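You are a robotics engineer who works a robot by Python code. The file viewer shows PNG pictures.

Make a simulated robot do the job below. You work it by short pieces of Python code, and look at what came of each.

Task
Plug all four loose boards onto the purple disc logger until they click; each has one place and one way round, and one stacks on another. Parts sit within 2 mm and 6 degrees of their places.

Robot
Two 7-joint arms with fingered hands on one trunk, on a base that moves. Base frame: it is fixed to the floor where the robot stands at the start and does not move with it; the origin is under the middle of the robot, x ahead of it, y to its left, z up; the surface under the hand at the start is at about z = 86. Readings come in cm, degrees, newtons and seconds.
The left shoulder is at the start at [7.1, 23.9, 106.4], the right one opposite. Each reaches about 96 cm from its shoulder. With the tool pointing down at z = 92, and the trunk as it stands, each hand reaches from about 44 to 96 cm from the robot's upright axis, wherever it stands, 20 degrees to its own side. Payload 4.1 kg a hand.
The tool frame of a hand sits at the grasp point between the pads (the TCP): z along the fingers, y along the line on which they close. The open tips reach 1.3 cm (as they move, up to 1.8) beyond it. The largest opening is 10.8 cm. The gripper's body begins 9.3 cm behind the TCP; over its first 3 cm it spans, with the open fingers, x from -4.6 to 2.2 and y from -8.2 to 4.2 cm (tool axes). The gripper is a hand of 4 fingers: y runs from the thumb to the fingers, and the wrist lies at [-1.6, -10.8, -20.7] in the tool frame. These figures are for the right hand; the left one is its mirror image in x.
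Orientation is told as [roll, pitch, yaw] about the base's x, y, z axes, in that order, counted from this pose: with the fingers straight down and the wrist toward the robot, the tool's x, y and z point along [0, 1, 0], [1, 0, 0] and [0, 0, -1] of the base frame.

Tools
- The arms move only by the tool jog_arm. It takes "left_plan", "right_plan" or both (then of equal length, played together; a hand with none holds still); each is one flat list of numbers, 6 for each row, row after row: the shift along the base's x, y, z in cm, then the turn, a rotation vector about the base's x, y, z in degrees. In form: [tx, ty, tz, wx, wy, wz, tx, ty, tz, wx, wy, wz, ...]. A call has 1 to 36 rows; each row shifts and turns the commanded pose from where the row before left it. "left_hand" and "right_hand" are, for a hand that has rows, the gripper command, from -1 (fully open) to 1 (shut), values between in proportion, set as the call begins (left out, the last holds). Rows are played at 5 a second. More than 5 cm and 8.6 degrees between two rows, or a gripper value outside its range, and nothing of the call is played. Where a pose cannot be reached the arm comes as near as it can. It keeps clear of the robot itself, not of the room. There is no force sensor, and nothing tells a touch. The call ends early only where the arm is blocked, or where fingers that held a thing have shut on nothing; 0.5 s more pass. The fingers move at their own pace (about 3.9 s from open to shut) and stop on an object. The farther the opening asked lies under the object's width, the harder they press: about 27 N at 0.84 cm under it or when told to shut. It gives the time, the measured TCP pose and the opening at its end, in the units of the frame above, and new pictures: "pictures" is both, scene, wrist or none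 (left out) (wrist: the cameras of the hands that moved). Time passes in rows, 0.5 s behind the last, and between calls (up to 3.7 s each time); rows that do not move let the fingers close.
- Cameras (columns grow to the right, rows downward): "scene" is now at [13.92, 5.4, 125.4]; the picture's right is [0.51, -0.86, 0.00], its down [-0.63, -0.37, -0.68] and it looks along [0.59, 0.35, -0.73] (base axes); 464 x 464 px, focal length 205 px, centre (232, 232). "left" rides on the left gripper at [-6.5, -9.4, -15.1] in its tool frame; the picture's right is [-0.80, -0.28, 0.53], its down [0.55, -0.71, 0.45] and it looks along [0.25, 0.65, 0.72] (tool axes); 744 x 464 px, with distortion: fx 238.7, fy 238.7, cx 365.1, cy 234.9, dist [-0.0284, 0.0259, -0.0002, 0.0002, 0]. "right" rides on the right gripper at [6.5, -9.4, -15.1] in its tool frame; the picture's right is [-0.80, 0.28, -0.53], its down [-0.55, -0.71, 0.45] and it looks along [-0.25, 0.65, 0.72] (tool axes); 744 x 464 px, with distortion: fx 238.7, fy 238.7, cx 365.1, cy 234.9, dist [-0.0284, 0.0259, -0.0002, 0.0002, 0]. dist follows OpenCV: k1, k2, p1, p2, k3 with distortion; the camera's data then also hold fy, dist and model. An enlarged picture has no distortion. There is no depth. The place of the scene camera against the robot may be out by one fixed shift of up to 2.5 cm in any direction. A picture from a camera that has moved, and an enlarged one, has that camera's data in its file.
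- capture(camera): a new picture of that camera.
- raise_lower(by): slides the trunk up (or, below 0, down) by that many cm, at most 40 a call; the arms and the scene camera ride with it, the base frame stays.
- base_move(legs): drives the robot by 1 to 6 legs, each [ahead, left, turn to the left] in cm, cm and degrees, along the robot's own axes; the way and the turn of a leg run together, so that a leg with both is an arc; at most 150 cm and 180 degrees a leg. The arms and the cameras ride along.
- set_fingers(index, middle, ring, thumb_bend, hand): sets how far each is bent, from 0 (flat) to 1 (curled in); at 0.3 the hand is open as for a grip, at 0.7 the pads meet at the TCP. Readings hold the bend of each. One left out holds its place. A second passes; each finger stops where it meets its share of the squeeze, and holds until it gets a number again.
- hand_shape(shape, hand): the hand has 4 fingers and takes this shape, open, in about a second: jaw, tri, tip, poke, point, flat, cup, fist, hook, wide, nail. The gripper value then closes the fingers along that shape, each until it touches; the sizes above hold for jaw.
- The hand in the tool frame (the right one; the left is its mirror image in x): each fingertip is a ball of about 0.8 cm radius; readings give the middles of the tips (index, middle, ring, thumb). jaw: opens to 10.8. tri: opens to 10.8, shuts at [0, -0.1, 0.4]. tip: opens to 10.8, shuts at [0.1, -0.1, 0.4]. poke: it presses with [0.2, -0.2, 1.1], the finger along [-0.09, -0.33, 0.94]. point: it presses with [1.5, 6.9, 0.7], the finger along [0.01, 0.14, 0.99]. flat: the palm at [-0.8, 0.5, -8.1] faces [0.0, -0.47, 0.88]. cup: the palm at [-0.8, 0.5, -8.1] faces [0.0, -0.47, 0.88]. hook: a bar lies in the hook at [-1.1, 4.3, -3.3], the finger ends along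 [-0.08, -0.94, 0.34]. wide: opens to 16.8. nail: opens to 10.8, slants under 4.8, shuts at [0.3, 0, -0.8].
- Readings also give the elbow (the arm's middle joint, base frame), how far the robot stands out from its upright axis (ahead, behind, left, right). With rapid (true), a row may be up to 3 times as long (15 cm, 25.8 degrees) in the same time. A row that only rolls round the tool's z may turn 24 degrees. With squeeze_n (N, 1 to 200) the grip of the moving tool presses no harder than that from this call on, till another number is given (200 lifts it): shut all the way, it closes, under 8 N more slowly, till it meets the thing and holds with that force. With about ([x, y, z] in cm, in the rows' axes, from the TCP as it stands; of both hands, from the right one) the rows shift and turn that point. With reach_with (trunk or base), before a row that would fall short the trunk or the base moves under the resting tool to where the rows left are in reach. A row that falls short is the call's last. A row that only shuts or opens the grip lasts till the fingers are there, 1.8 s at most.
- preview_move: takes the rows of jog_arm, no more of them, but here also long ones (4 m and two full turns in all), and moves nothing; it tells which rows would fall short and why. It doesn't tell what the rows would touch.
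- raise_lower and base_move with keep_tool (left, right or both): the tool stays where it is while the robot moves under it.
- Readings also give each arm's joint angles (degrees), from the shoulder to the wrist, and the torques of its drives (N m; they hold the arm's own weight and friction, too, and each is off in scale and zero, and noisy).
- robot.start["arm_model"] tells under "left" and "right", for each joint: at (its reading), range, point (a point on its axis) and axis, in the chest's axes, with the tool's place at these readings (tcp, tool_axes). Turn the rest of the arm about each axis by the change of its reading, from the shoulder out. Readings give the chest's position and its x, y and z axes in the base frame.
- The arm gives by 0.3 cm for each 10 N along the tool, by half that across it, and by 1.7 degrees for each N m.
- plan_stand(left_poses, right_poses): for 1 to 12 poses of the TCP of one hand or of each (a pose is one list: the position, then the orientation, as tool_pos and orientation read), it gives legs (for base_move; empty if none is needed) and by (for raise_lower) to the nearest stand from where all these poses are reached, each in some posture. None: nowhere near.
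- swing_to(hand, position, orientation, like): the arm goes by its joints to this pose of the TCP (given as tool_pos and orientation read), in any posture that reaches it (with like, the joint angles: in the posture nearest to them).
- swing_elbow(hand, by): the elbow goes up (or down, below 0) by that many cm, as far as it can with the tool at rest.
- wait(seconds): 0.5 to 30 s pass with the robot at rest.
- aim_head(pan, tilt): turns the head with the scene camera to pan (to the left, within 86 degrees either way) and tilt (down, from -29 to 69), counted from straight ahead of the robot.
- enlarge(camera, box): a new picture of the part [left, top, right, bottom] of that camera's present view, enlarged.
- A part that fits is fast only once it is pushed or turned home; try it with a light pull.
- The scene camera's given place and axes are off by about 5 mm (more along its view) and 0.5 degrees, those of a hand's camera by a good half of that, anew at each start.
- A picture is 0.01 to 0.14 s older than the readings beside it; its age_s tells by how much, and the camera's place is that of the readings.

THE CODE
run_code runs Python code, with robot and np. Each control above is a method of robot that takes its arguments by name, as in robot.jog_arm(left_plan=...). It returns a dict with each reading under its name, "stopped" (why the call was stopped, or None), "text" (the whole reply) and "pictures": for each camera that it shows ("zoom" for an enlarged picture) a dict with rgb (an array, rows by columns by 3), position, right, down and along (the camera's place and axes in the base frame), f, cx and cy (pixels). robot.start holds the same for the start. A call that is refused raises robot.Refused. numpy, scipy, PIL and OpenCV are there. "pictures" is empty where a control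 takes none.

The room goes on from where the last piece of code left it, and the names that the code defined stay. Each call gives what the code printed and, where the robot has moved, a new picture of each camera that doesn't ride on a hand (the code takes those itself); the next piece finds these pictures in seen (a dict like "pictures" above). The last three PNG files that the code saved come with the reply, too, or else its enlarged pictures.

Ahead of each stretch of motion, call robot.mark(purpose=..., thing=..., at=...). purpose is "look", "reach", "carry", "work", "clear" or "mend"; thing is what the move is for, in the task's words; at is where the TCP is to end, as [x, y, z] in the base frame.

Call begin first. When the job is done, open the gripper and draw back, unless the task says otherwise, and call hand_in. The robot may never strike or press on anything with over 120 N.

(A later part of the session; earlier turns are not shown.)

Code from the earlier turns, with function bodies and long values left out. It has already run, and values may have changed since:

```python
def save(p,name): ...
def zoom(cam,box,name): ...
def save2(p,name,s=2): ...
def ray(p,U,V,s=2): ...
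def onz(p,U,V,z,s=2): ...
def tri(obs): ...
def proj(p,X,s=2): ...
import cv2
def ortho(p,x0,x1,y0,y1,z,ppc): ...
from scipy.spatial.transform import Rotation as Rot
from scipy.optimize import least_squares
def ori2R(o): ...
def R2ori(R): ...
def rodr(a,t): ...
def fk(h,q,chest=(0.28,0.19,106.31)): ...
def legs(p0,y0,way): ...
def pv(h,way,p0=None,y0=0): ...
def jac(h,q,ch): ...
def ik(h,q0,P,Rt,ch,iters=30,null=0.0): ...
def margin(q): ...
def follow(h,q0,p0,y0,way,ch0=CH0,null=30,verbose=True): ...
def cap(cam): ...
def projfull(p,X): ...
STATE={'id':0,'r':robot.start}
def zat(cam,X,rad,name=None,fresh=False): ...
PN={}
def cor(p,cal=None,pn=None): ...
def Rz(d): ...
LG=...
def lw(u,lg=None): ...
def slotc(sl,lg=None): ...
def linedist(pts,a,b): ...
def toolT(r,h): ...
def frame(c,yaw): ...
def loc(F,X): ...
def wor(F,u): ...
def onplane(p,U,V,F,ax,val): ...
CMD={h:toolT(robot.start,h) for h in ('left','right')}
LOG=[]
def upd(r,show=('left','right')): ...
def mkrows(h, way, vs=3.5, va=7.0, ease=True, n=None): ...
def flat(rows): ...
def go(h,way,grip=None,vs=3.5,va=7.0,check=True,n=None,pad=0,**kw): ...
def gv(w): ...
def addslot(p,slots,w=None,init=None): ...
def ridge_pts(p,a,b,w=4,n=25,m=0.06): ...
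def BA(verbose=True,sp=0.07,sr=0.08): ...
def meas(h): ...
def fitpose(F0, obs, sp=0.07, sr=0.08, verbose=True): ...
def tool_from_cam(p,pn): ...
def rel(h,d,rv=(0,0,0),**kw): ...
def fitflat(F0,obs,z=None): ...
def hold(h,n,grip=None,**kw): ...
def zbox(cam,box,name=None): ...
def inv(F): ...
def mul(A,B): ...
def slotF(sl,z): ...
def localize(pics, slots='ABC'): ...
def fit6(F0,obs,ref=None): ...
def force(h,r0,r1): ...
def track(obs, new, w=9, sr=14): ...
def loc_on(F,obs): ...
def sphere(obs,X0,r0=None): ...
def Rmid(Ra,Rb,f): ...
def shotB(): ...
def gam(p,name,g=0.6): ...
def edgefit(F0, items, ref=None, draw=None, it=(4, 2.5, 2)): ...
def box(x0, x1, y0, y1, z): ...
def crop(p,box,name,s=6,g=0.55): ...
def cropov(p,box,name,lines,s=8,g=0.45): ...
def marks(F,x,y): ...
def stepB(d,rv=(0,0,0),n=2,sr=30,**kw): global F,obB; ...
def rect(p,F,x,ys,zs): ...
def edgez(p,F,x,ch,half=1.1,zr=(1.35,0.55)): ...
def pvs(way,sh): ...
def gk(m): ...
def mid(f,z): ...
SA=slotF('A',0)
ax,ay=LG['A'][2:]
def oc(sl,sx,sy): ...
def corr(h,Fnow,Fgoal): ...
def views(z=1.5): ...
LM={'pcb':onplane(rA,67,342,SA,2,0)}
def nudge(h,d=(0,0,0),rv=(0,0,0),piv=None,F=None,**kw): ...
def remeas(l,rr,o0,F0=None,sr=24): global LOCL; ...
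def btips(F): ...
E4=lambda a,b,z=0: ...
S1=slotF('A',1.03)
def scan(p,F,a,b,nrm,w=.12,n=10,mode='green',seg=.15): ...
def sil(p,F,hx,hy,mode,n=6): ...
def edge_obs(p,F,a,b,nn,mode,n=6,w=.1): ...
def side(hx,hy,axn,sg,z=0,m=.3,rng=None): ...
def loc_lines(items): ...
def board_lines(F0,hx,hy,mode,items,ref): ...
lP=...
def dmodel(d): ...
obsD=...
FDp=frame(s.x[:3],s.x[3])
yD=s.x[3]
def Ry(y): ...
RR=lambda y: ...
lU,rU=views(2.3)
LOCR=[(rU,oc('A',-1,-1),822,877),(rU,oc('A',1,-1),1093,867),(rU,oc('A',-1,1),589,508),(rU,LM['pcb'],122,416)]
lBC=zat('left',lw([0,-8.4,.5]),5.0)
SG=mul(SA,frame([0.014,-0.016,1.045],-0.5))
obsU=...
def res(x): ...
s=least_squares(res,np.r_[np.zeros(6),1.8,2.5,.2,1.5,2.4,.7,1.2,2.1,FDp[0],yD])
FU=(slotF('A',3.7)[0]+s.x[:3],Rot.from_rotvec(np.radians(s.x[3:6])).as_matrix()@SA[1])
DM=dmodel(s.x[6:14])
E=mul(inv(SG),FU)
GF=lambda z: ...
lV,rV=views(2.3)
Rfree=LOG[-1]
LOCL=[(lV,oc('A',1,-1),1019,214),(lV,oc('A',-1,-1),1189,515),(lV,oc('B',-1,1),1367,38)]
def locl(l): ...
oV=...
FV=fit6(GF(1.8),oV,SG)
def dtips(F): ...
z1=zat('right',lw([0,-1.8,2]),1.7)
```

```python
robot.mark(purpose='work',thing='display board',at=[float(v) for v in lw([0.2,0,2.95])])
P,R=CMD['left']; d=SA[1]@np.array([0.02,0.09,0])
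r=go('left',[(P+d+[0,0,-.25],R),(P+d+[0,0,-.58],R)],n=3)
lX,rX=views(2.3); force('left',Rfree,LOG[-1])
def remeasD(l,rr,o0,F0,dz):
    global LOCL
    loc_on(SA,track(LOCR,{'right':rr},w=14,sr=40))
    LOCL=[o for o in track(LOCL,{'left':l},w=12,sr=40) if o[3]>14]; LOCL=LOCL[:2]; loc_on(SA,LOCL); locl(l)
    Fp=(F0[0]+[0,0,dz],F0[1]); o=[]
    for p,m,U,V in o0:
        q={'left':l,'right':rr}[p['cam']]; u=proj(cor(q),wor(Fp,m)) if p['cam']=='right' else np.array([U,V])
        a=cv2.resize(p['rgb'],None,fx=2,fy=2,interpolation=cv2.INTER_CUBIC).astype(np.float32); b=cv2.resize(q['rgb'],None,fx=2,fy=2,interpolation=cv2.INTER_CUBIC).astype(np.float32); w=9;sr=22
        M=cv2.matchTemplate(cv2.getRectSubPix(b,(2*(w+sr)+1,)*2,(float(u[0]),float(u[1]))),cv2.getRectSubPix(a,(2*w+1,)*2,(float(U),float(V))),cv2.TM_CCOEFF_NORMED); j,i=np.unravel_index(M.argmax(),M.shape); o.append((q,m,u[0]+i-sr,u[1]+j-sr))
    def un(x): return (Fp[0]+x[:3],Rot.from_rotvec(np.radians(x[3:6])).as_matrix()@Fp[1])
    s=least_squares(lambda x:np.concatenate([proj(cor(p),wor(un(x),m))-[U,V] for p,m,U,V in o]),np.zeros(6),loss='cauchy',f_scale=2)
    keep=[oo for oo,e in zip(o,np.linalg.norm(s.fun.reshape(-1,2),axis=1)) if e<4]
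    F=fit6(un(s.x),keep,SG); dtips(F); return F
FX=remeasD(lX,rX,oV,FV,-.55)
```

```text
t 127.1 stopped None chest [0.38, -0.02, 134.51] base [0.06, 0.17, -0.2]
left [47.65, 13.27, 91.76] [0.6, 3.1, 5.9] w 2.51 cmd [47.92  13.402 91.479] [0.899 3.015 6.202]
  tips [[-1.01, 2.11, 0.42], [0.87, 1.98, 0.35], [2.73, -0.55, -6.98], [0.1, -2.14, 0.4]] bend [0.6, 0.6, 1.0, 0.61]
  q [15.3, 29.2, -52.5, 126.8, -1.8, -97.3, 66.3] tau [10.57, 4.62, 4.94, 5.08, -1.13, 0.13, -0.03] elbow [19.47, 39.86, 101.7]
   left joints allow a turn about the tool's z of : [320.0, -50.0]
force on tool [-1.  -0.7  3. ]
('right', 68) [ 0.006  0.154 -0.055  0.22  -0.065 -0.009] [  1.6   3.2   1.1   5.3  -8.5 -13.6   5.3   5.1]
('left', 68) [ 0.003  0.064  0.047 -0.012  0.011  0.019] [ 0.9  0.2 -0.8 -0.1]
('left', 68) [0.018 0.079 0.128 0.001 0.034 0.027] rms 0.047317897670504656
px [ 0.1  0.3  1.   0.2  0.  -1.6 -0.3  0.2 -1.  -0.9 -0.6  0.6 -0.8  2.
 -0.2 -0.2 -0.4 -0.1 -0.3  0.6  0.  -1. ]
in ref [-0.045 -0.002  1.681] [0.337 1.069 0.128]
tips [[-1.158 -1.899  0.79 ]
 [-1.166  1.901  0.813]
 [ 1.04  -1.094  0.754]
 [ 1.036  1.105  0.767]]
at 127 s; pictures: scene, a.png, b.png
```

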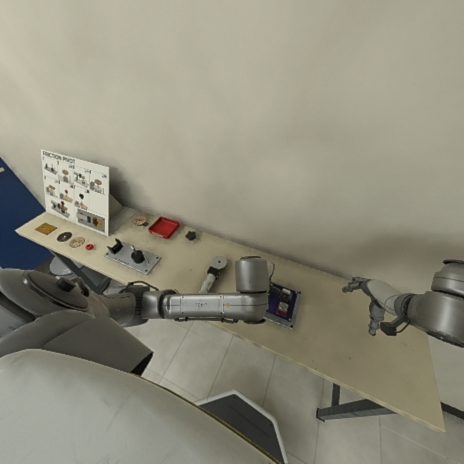

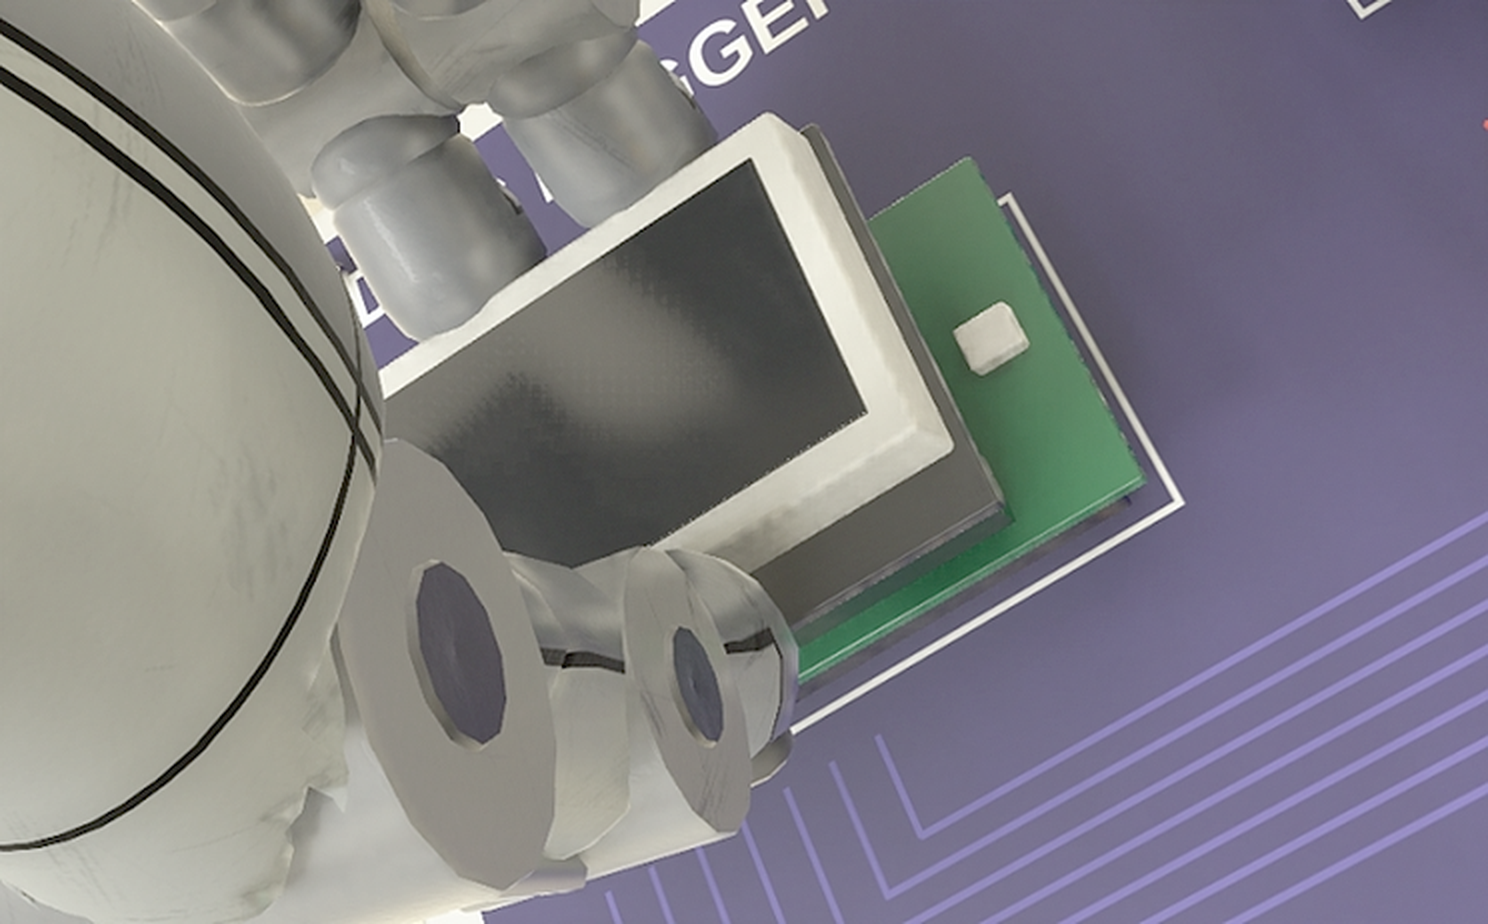

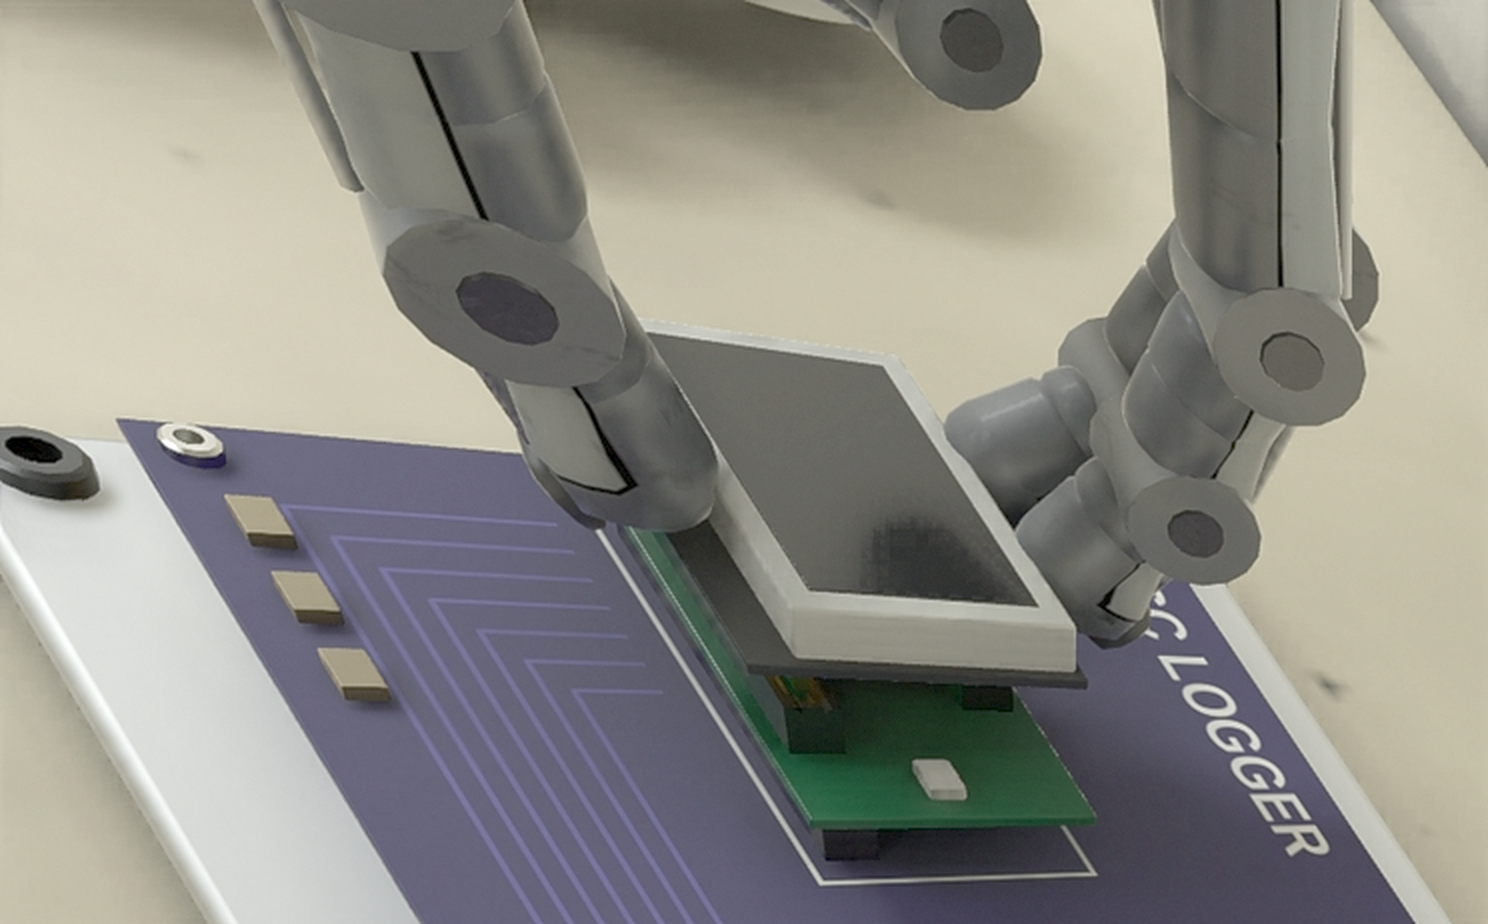

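```python
LOCR=[LOCR[0],LOCR[1],LOCR[3]]
FX=remeasD(lX,rX,oV,FV,-.4)
z1=zat('right',lw([0,-1.8,2]),1.7); gam(z1,'a.png',.45); print(proj(cor(z1),wor(FX,[-1.1,-1.9,-.9])))
```

```text
('right', 68) [-0.026  0.079 -0.061 -0.023 -0.047  0.001] [ 0.1 -0.4 -0.   1.1 -0.1 -0.4]
('left', 68) [ 0.003  0.064  0.047 -0.012  0.011  0.019] [ 0.9  0.2 -0.8 -0.1]
('left', 68) [ 0.018  0.078  0.127 -0.     0.034  0.029] rms 0.04950644099498845
px [ 0.4  0.8  1.   1.   0.3 -2.2 -0.4 -0.  -0.9 -1.1 -0.5  1.  -1.   0.
  0.2 -0.3 -0.1 -0.4 -1.1  1.9  0.1  0.5  1.1 -1.4]
in ref [-0.009  0.01   1.6  ] [-0.242  0.645 -0.058]
tips [[-1.121 -1.893  0.72 ]
 [-1.117  1.907  0.704]
 [ 1.08  -1.095  0.692]
 [ 1.082  1.105  0.683]]
[518.266 597.753]
at 127 s; pictures: a.png
```

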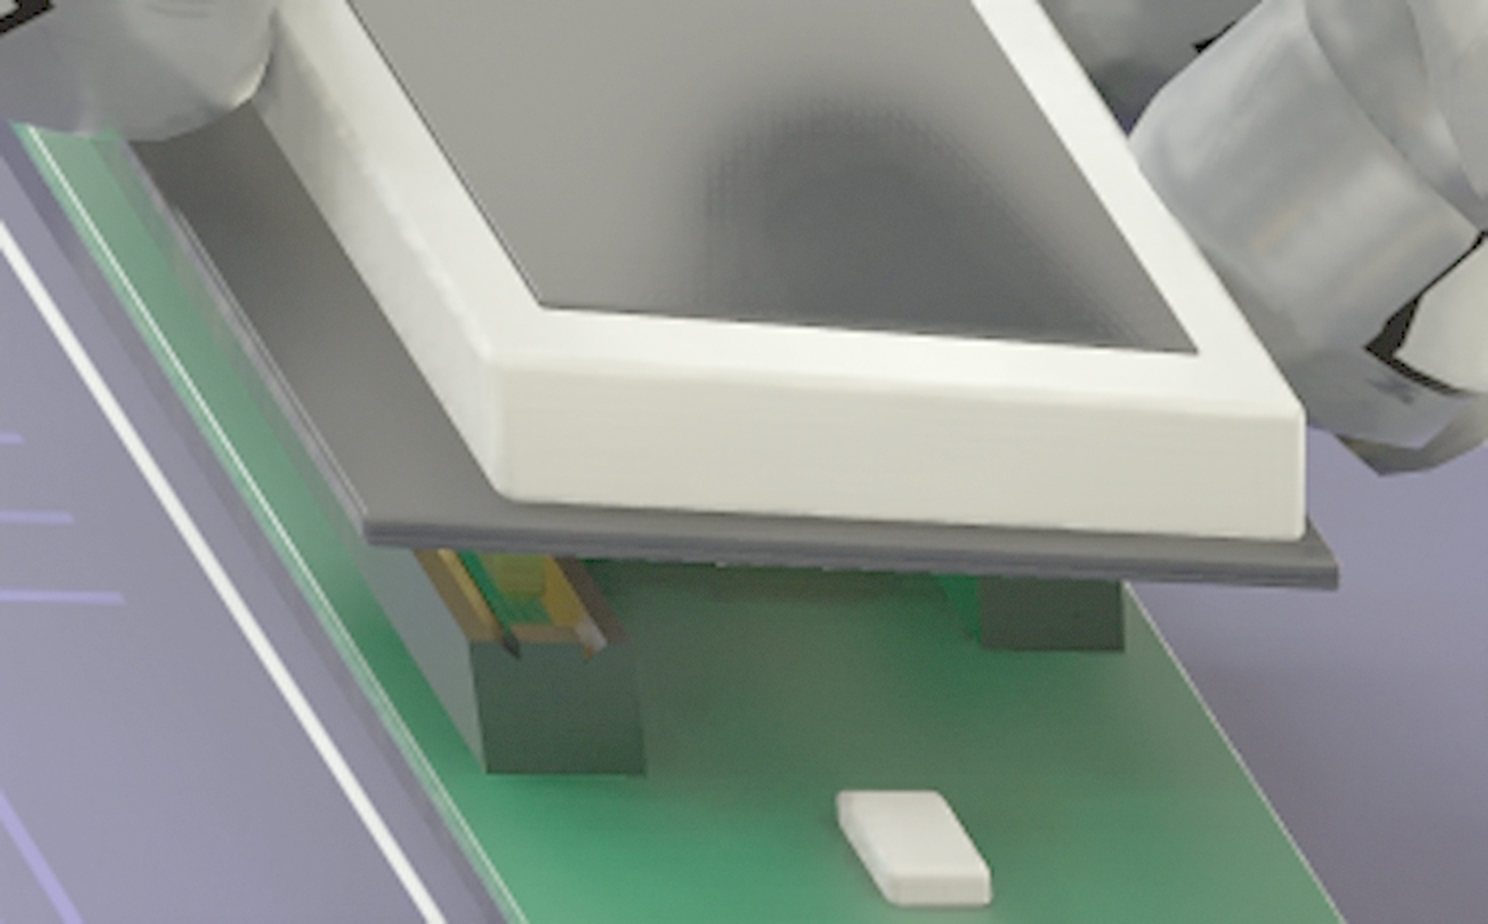

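```python
r=nudge('left',[0,0,-0.75],n=5)
lY,rY=views(2.3); force('left',Rfree,LOG[-1])
FY=remeasD(lY,rY,oV,FX,-.25)
print(loc(FY,wor(tool_from_cam(lY,PN),STATE['r']['left_fingertips'])))
```

```text
t 128.7 stopped None chest [0.43, -0.01, 134.22] base [0.06, 0.17, -0.2]
left [47.69, 13.12, 91.01] [0.8, 3.1, 5.9] w 2.78 cmd [47.92  13.402 90.729] [0.899 3.015 6.202]
  tips [[-0.97, 1.96, 0.38], [0.87, 1.98, 0.35], [2.73, -0.55, -6.98], [0.05, -2.31, 0.22]] bend [0.6, 0.61, 1.0, 0.59]
  q [15.6, 29.5, -53.4, 126.0, -2.0, -96.6, 67.1] tau [8.21, 3.77, 2.89, 3.64, 0.04, 0.16, -0.05] elbow [19.51, 39.98, 101.43]
   left joints allow a turn about the tool's z of : [320.0, -50.0]
force on tool [-0.1  1.2  9. ]
('right', 69) [-0.036  0.071 -0.048 -0.023 -0.042  0.001] [ 0.1 -0.4 -0.2  1.  -0.1 -0.4]
('left', 69) [ 0.036  0.01  -0.037  0.002  0.014  0.006] [ 0.2 -0.4 -0.1  0.3]
('left', 69) [ 0.     0.009 -0.052 -0.01   0.087 -0.135] rms 0.05743980967861562
px [ 0.6  0.7 -0.2  0.8  0.8 -1.1 -0.  -0.7 -0.8 -0.9 -0.2  0.7 -1.1 -0.7
  1.9  0.5 -0.8  0.5 -1.5  0.1 -0.5  0.2  1.  -0.8]
in ref [-0.037 -0.06   1.119] [0.088 0.656 0.17 ]
tips [[-1.142 -1.962  0.229]
 [-1.153  1.838  0.234]
 [ 1.055 -1.155  0.205]
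 [ 1.049  1.045  0.208]]
[[ 2.351 -1.012  0.226]
 [ 2.382  0.827  0.276]
 [ 0.141  2.616  7.717]
 [-1.904  0.027  0.559]]
at 129 s; pictures: scene, a.png, b.png
```

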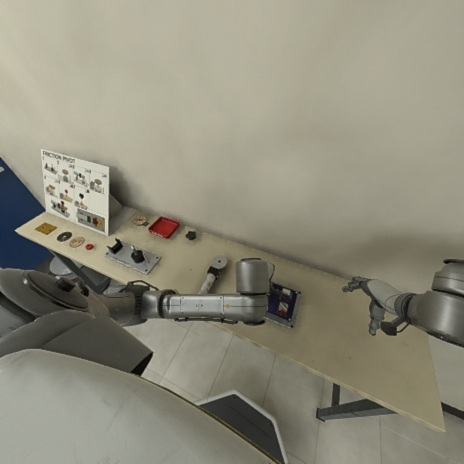

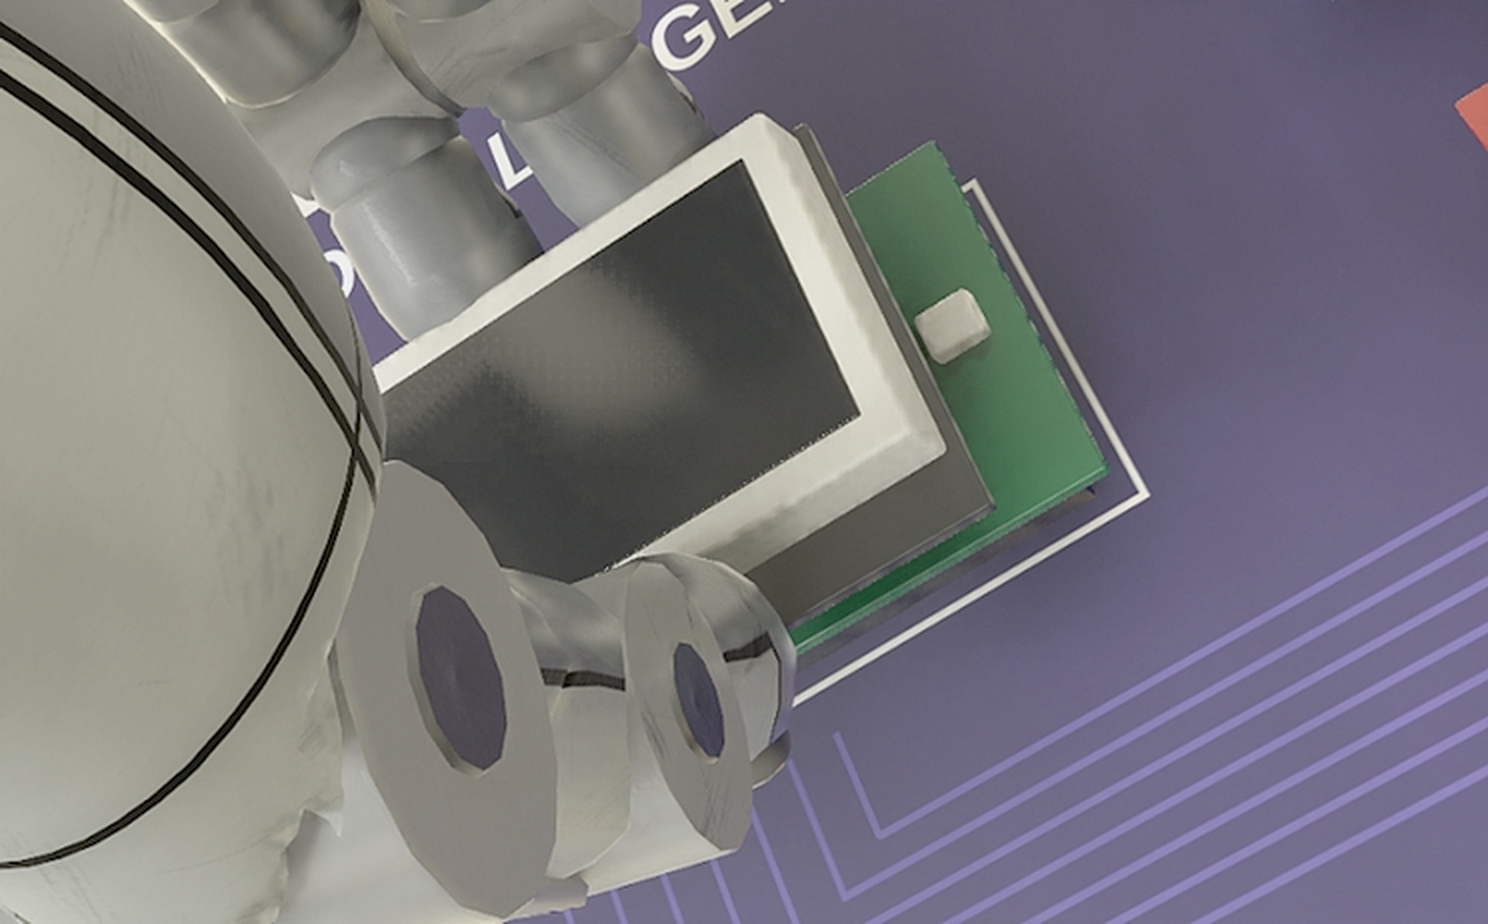

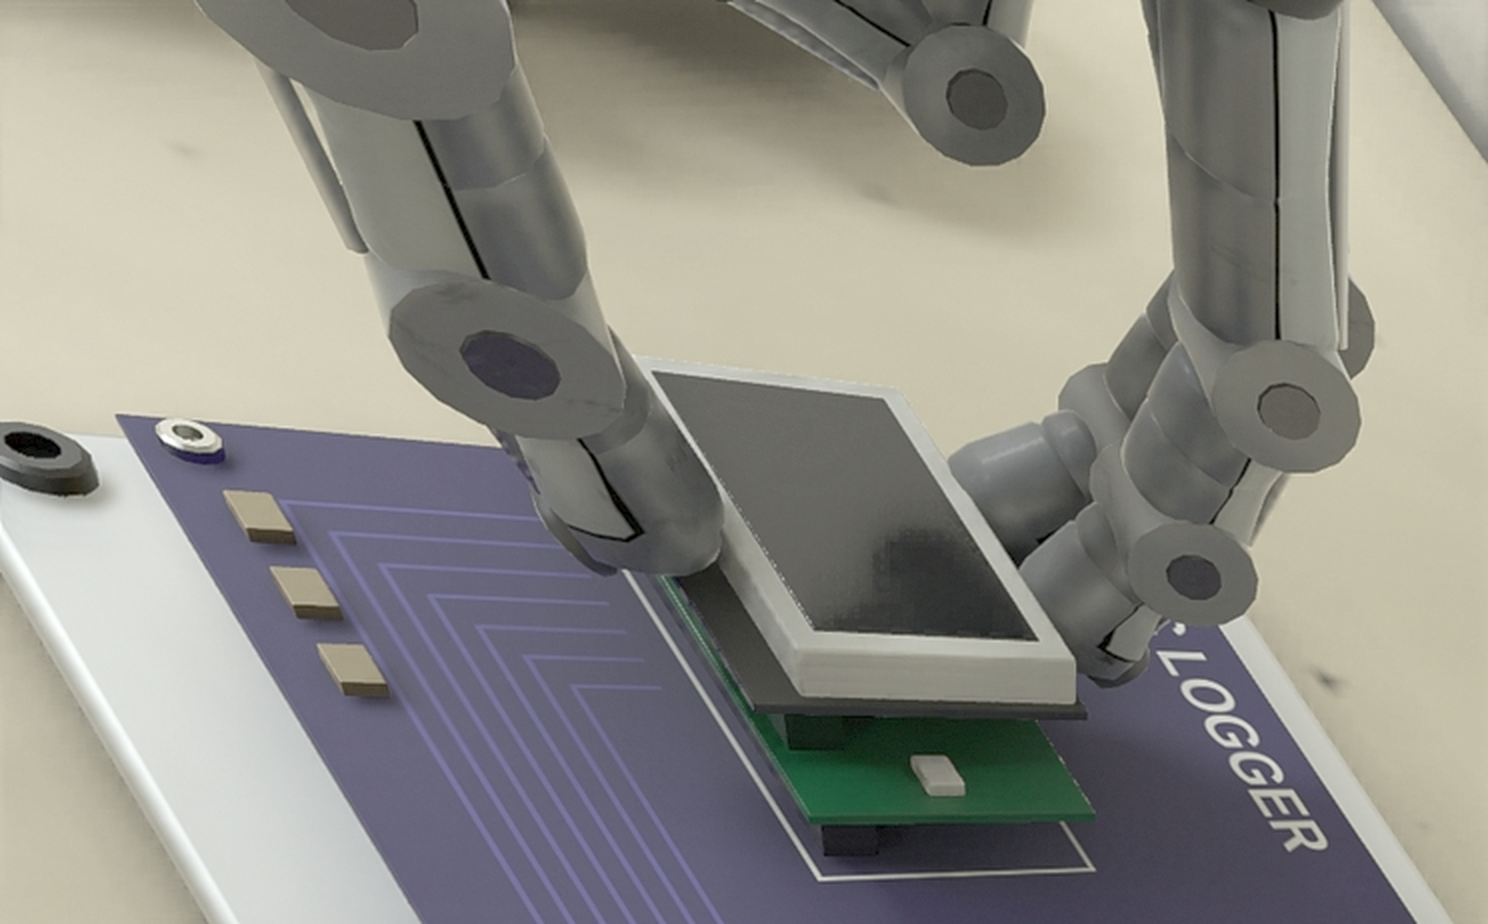

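```python
r=nudge('left',[0.02,0.06,-0.55],n=5,grip=gv(2.1),squeeze_n=8)
lZ,rZ=views(2.3); force('left',Rfree,LOG[-1])
FZ=remeasD(lZ,rZ,oV,FY,-.08)
print(loc(FZ,wor(tool_from_cam(lZ,PN),STATE['r']['left_fingertips'])))
```

```text
t 130.2 stopped None chest [0.22, -0.18, 134.42] base [0.06, 0.17, -0.2]
left [47.72, 13.16, 91.02] [0.9, 3.1, 5.9] w 2.71 cmd [47.933 13.464 90.179] [0.899 3.015 6.202]
  tips [[-0.98, 1.9, 0.51], [1.0, 1.96, 0.39], [2.71, -0.39, -7.05], [0.05, -2.31, 0.22]] bend [0.61, 0.62, 1.0, 0.59]
  q [15.6, 29.5, -53.2, 125.6, -1.8, -96.3, 67.0] tau [5.43, 5.0, 2.07, 0.65, 0.86, -0.57, -0.18] elbow [19.51, 39.98, 101.43]
   left joints allow a turn about the tool's z of : [320.0, -50.0]
force on tool [-0.5 -0.7 16.7]
('right', 70) [ 0.139  0.032 -0.082  0.015 -0.014  0.008] [ 0.3 -0.5  0.8  0.8 -0.7 -0.1]
('left', 70) [-0.02   0.06   0.044 -0.013  0.001  0.013] [ 0.5  0.2 -0.5 -0.1]
('left', 70) [0.003 0.074 0.13  0.004 0.006 0.044] rms 0.05555458324675166
px [-0.2  1.   1.4  1.  -0.3 -1.1  0.4 -0.5 -0.  -1.4 -1.1  1.4 -0.3  0.3
 -0.4 -0.6  0.5  0.9  0.   2.1 -0.8 -0.5  0.6 -1.5  1.1 -1.2]
in ref [-0.021 -0.032  1.037] [-0.026 -0.588  0.035]
tips [[-1.111 -1.933  0.126]
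 [-1.113  1.867  0.125]
 [ 1.089 -1.132  0.149]
 [ 1.088  1.068  0.148]]
[[ 2.319 -1.006 -0.039]
 [ 2.394  0.972  0.108]
 [ 0.509  2.574  7.702]
 [-1.861  0.032  0.523]]
at 130 s; pictures: scene, a.png, b.png
```

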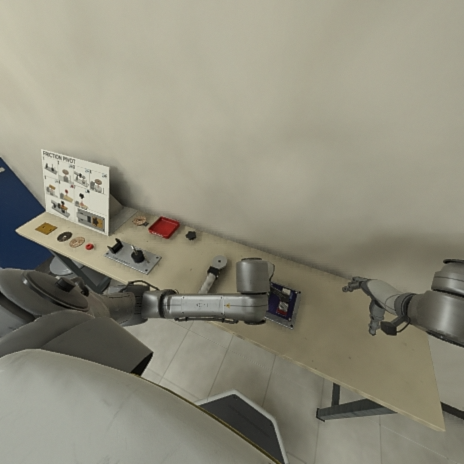

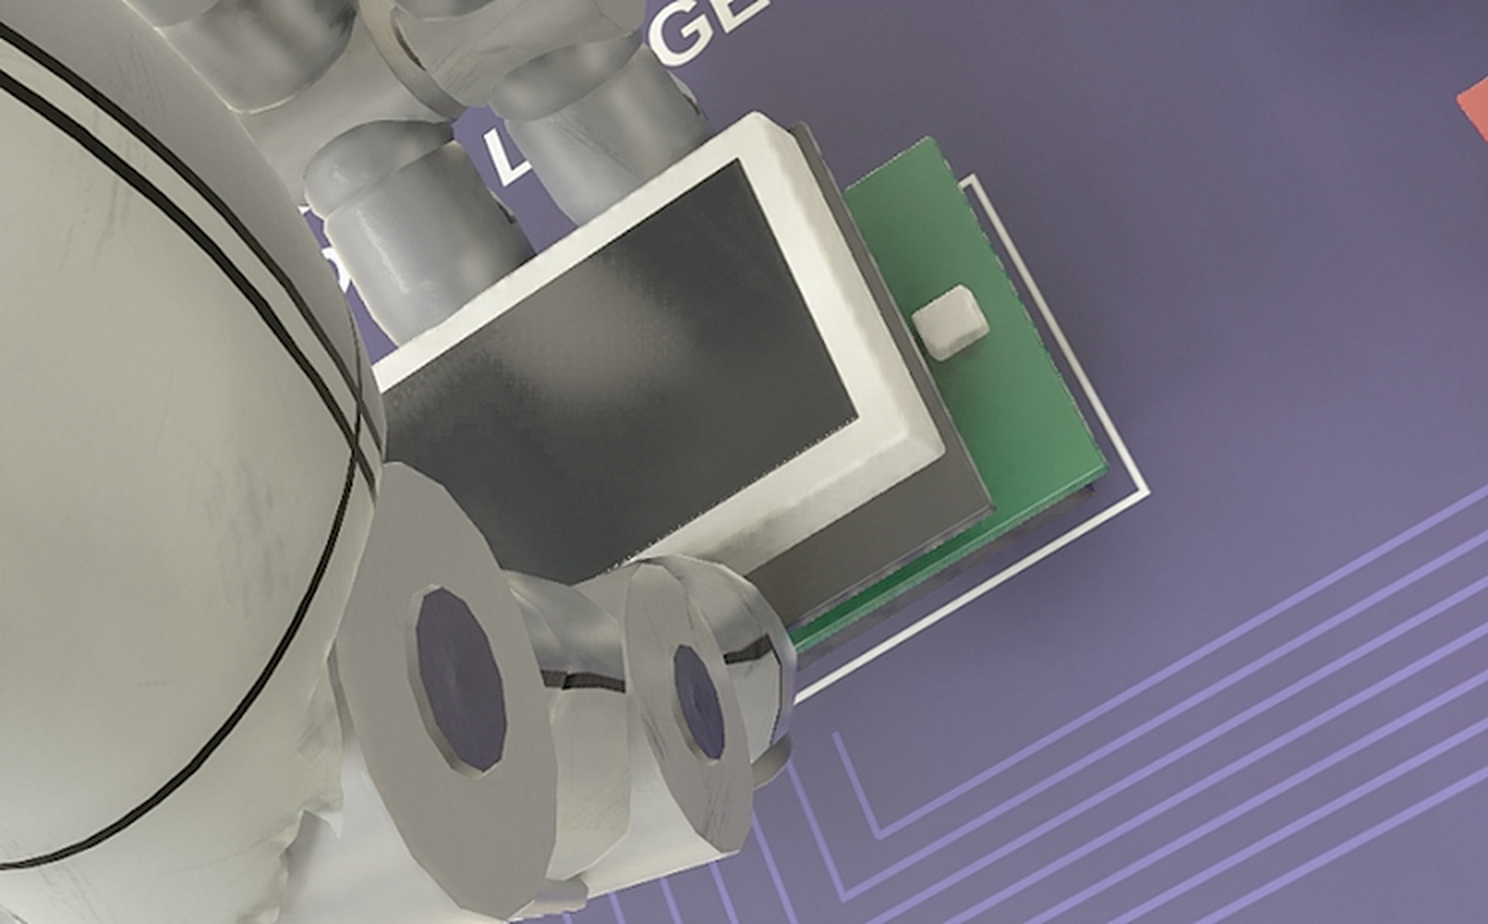

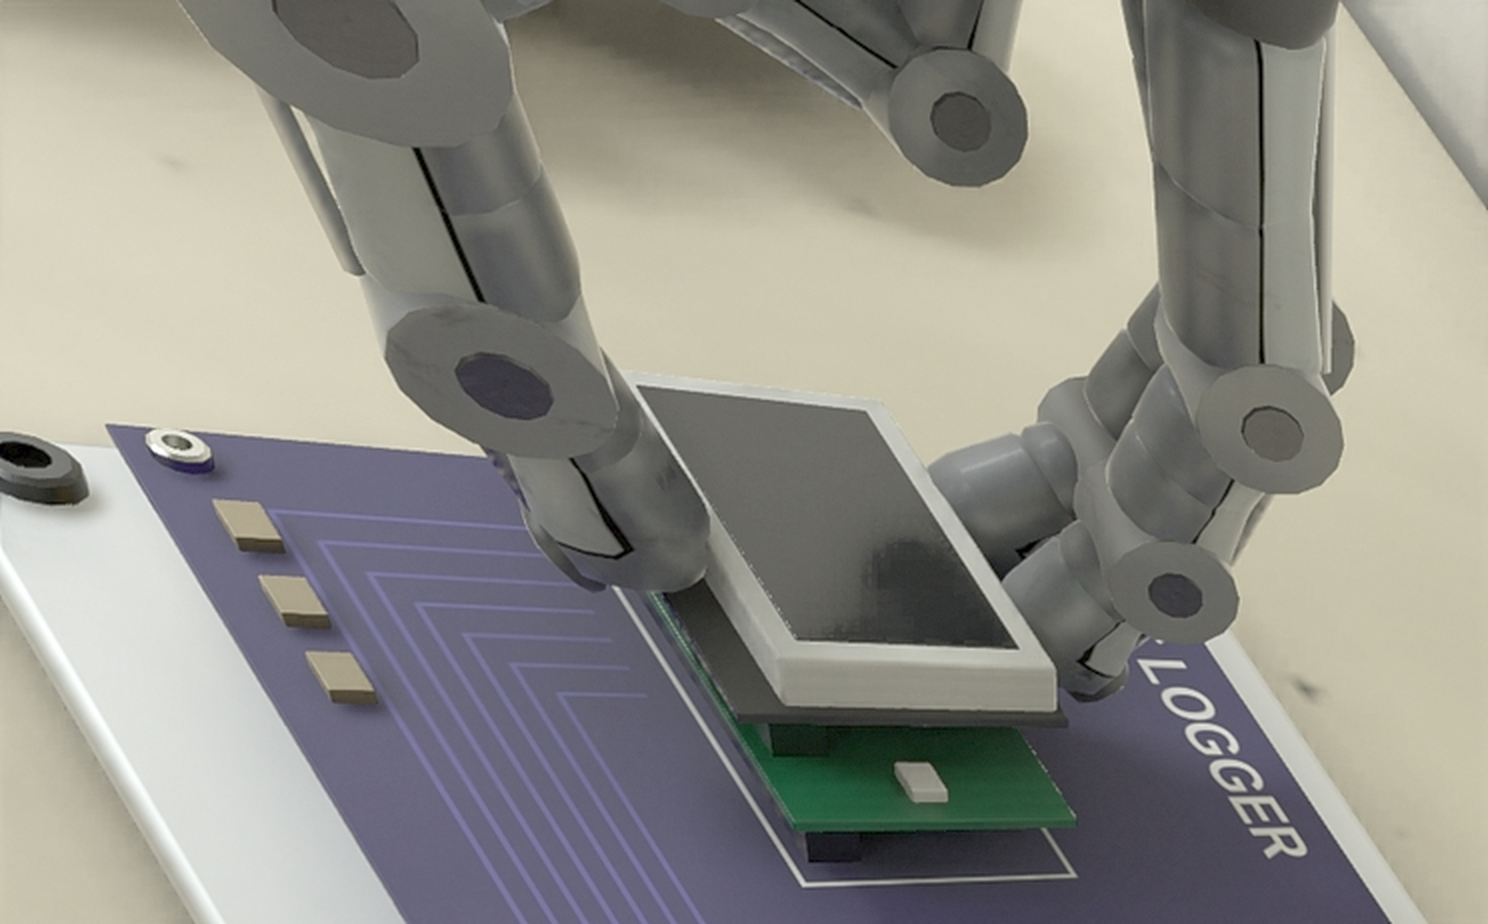

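```python
r=nudge('left',[-0.03,-0.02,91.22-CMD['left'][0][2]],n=5,grip=gv(2.25),squeeze_n=5)
l1,r1=views(2.3); force('left',Rfree,LOG[-1])
F1=remeasD(l1,r1,oV,FZ,0)
def gchk(l,rr):
    print(' R outline',scan(rr,SA,[-ax,-2.9,0],[-ax,.5,0],[1,0,0],mode='ridge',n=5))
    print(' R pcb bot',scan(rr,S1,[-1.6,-2.9,-.16],[-1.6,.5,-.16],[1,0,0],n=5))
    print(' R end out',scan(rr,SA,[-1.3,-ay,0],[1.3,-ay,0],[0,1,0],mode='ridge',n=6))
    print(' R end bot',scan(rr,S1,[-1.3,-3.2,-.16],[1.3,-3.2,-.16],[0,1,0],n=6))
    print(' L end out',scan(l,SA,[-1.3,-ay,0],[1.3,-ay,0],[0,1,0],mode='ridge',n=6))
    print(' L end bot',scan(l,S1,[-1.3,-3.2,-.16],[1.3,-3.2,-.16],[0,1,0],n=6))
gchk(l1,r1)
```

```text
t 131.7 stopped None chest [0.49, -0.15, 134.36] base [0.06, 0.17, -0.2]
left [47.72, 13.24, 91.28] [1.1, 3.2, 6.0] w 2.37 cmd [47.906 13.44  91.22 ] [0.899 3.015 6.202]
  tips [[-1.07, 2.0, 0.56], [0.91, 1.98, 0.29], [2.7, -0.52, -6.89], [0.07, -2.19, 0.43]] bend [0.6, 0.61, 1.0, 0.61]
  q [15.6, 29.4, -53.1, 126.3, -1.7, -97.3, 66.8] tau [12.32, 4.26, 6.03, 6.46, -1.85, -0.07, -0.06] elbow [19.57, 39.94, 101.53]
   left joints allow a turn about the tool's z of : [320.0, -50.0]
force on tool [ 0.1 -2.3 -2.1]
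('right', 71) [-0.077  0.02  -0.131  0.023 -0.069 -0.04 ] [ 0.3 -0.6  0.1  0.4 -0.5  0.3]
('left', 71) [0.013 0.011 0.014 0.001 0.01  0.011] [ 0.5 -0.1 -0.4  0.1]
('left', 71) [0.027 0.016 0.068 0.005 0.012 0.012] rms 0.046494459465092584
px [ 0.   0.5  1.1  1.1 -0.2 -1.6 -0.5 -1.2 -0.4  1.5 -0.3  0.5 -0.4 -0.3
  1.   1.3  0.5  1.7 -0.7 -0.5 -1.  -1.6  1.4 -1.3]
in ref [-0.009 -0.023  1.051] [-0.162 -0.393 -0.007]
tips [[-1.103 -1.925  0.149]
 [-1.103  1.875  0.139]
 [ 1.097 -1.125  0.162]
 [ 1.097  1.075  0.156]]
 R outline [0.006 0.004 0.006 0.006 0.004]
 R pcb bot [0.012 0.01  0.01  0.02  0.026]
 R end out [-0.006 -0.012 -0.008 -0.002  0.002 -0.006]
 R end bot [ 0.004 -0.012  0.002 -0.006  0.004 -0.002]
 L end out [0. 0. 0. 0. 0. 0.]
 L end bot [ 0.    -0.002 -0.012 -0.018 -0.024 -0.03 ]
at 132 s; pictures: scene, a.png, b.png
```

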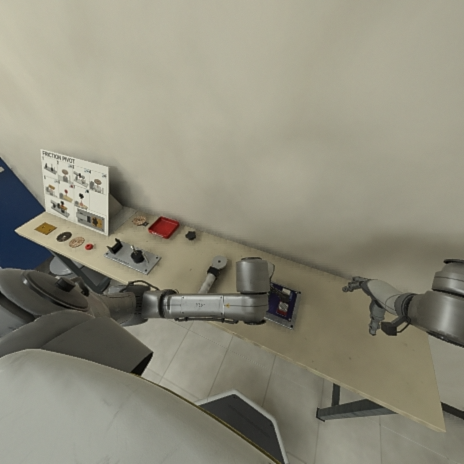

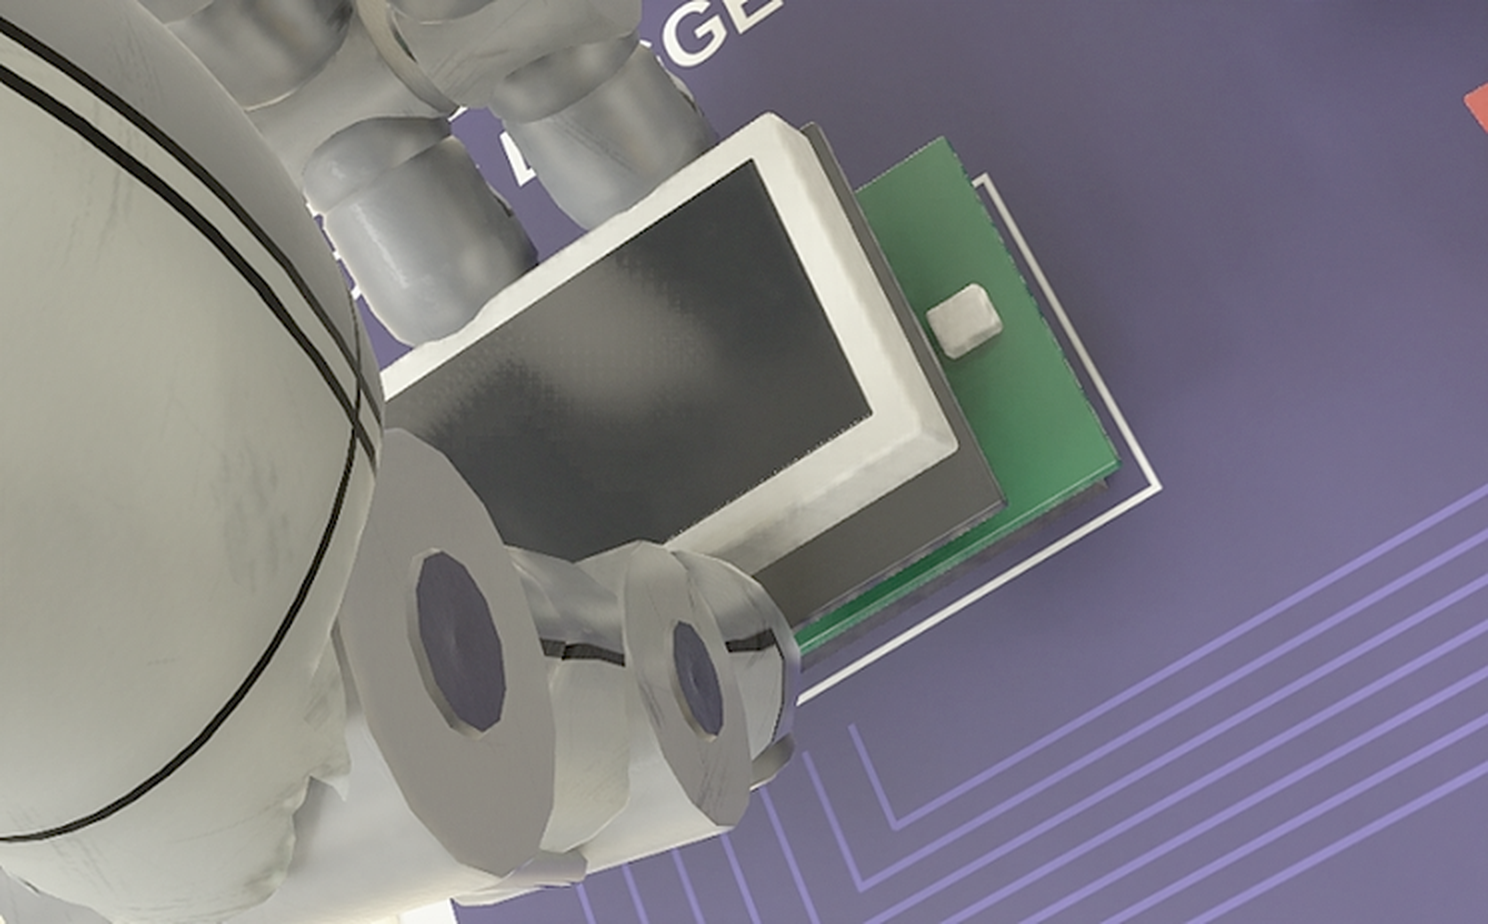

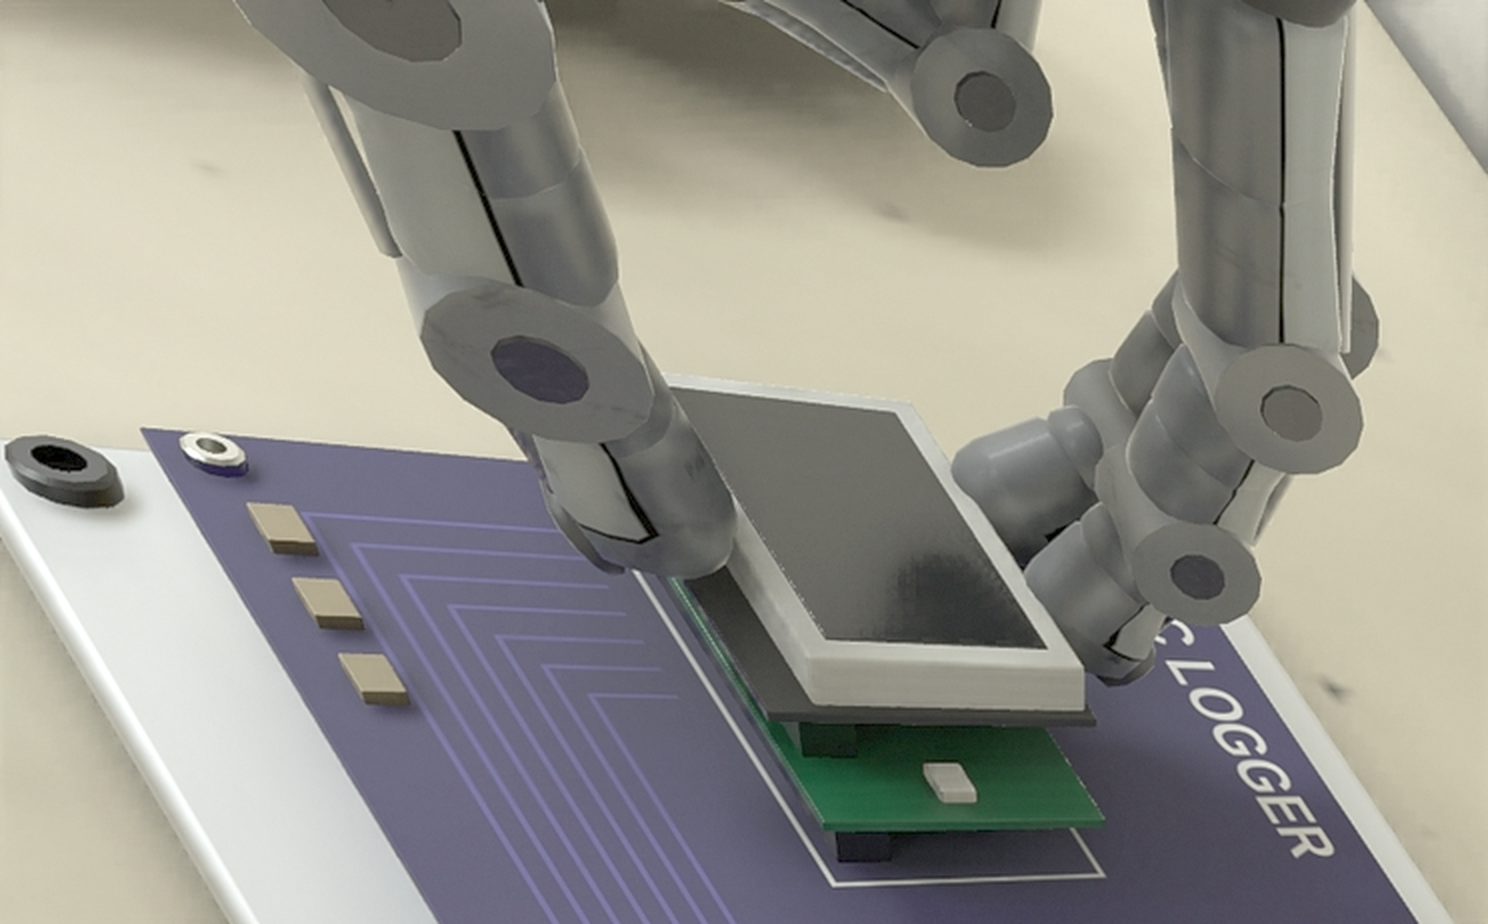

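```python
r=nudge('left',[0,-0.05,0.25],n=2)
l2,r2=views(2.3); force('left',Rfree,LOG[-1])
F2=remeasD(l2,r2,oV,F1,0); gchk(l2,r2)
```

```text
t 132.5 stopped None chest [0.5, -0.13, 134.36] base [0.06, 0.17, -0.2]
left [47.71, 13.28, 91.39] [1.1, 3.2, 6.0] w 2.5 cmd [47.912 13.391 91.47 ] [0.899 3.015 6.202]
  tips [[-1.07, 2.0, 0.56], [0.91, 1.98, 0.29], [2.7, -0.52, -6.89], [0.16, -2.19, 0.25]] bend [0.6, 0.61, 1.0, 0.61]
  q [15.6, 29.4, -53.1, 126.6, -1.7, -97.6, 66.7] tau [12.27, 3.61, 5.82, 7.53, -2.06, 0.15, 0.04] elbow [19.57, 39.94, 101.53]
   left joints allow a turn about the tool's z of : [320.0, -50.0]
force on tool [ 0.6 -1.5 -4.6]
('right', 72) [-0.072  0.027 -0.145  0.02  -0.068 -0.039] [-0.1 -0.6  0.6  0.4 -0.5  0.3]
('left', 72) [ 0.089  0.052 -0.003 -0.014  0.025  0.002] [ 0.3  0.2 -0.1 -0.1]
('left', 72) [ 0.103  0.053  0.052 -0.037  0.011 -0.104] rms 0.06674660225769402
px [-0.2  0.6  1.   0.9  0.1 -1.  -0.1 -0.3 -0.1 -1.2 -0.6  0.8 -0.4  0.5
  0.5 -0.   0.9  0.8 -1.6  0.6 -0.8 -0.1 -0.1 -1.1  1.2 -1. ]
in ref [-0.018 -0.021  1.08 ] [-0.07  -0.179  0.078]
tips [[-1.113 -1.923  0.179]
 [-1.118  1.876  0.174]
 [ 1.086 -1.12   0.185]
 [ 1.083  1.08   0.182]]
 R outline [0.004 0.002 0.002 0.002 0.002]
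 R pcb bot [0.008 0.02  0.008 0.018 0.026]
 R end out [-0.004 -0.01  -0.008 -0.002  0.004 -0.002]
 R end bot [ 0.018 -0.006  0.008 -0.004  0.006  0.   ]
 L end out [0. 0. 0. 0. 0. 0.]
 L end bot [ 0.    -0.004 -0.014 -0.018 -0.022 -0.028]
at 133 s; pictures: scene, a.png, b.png
```

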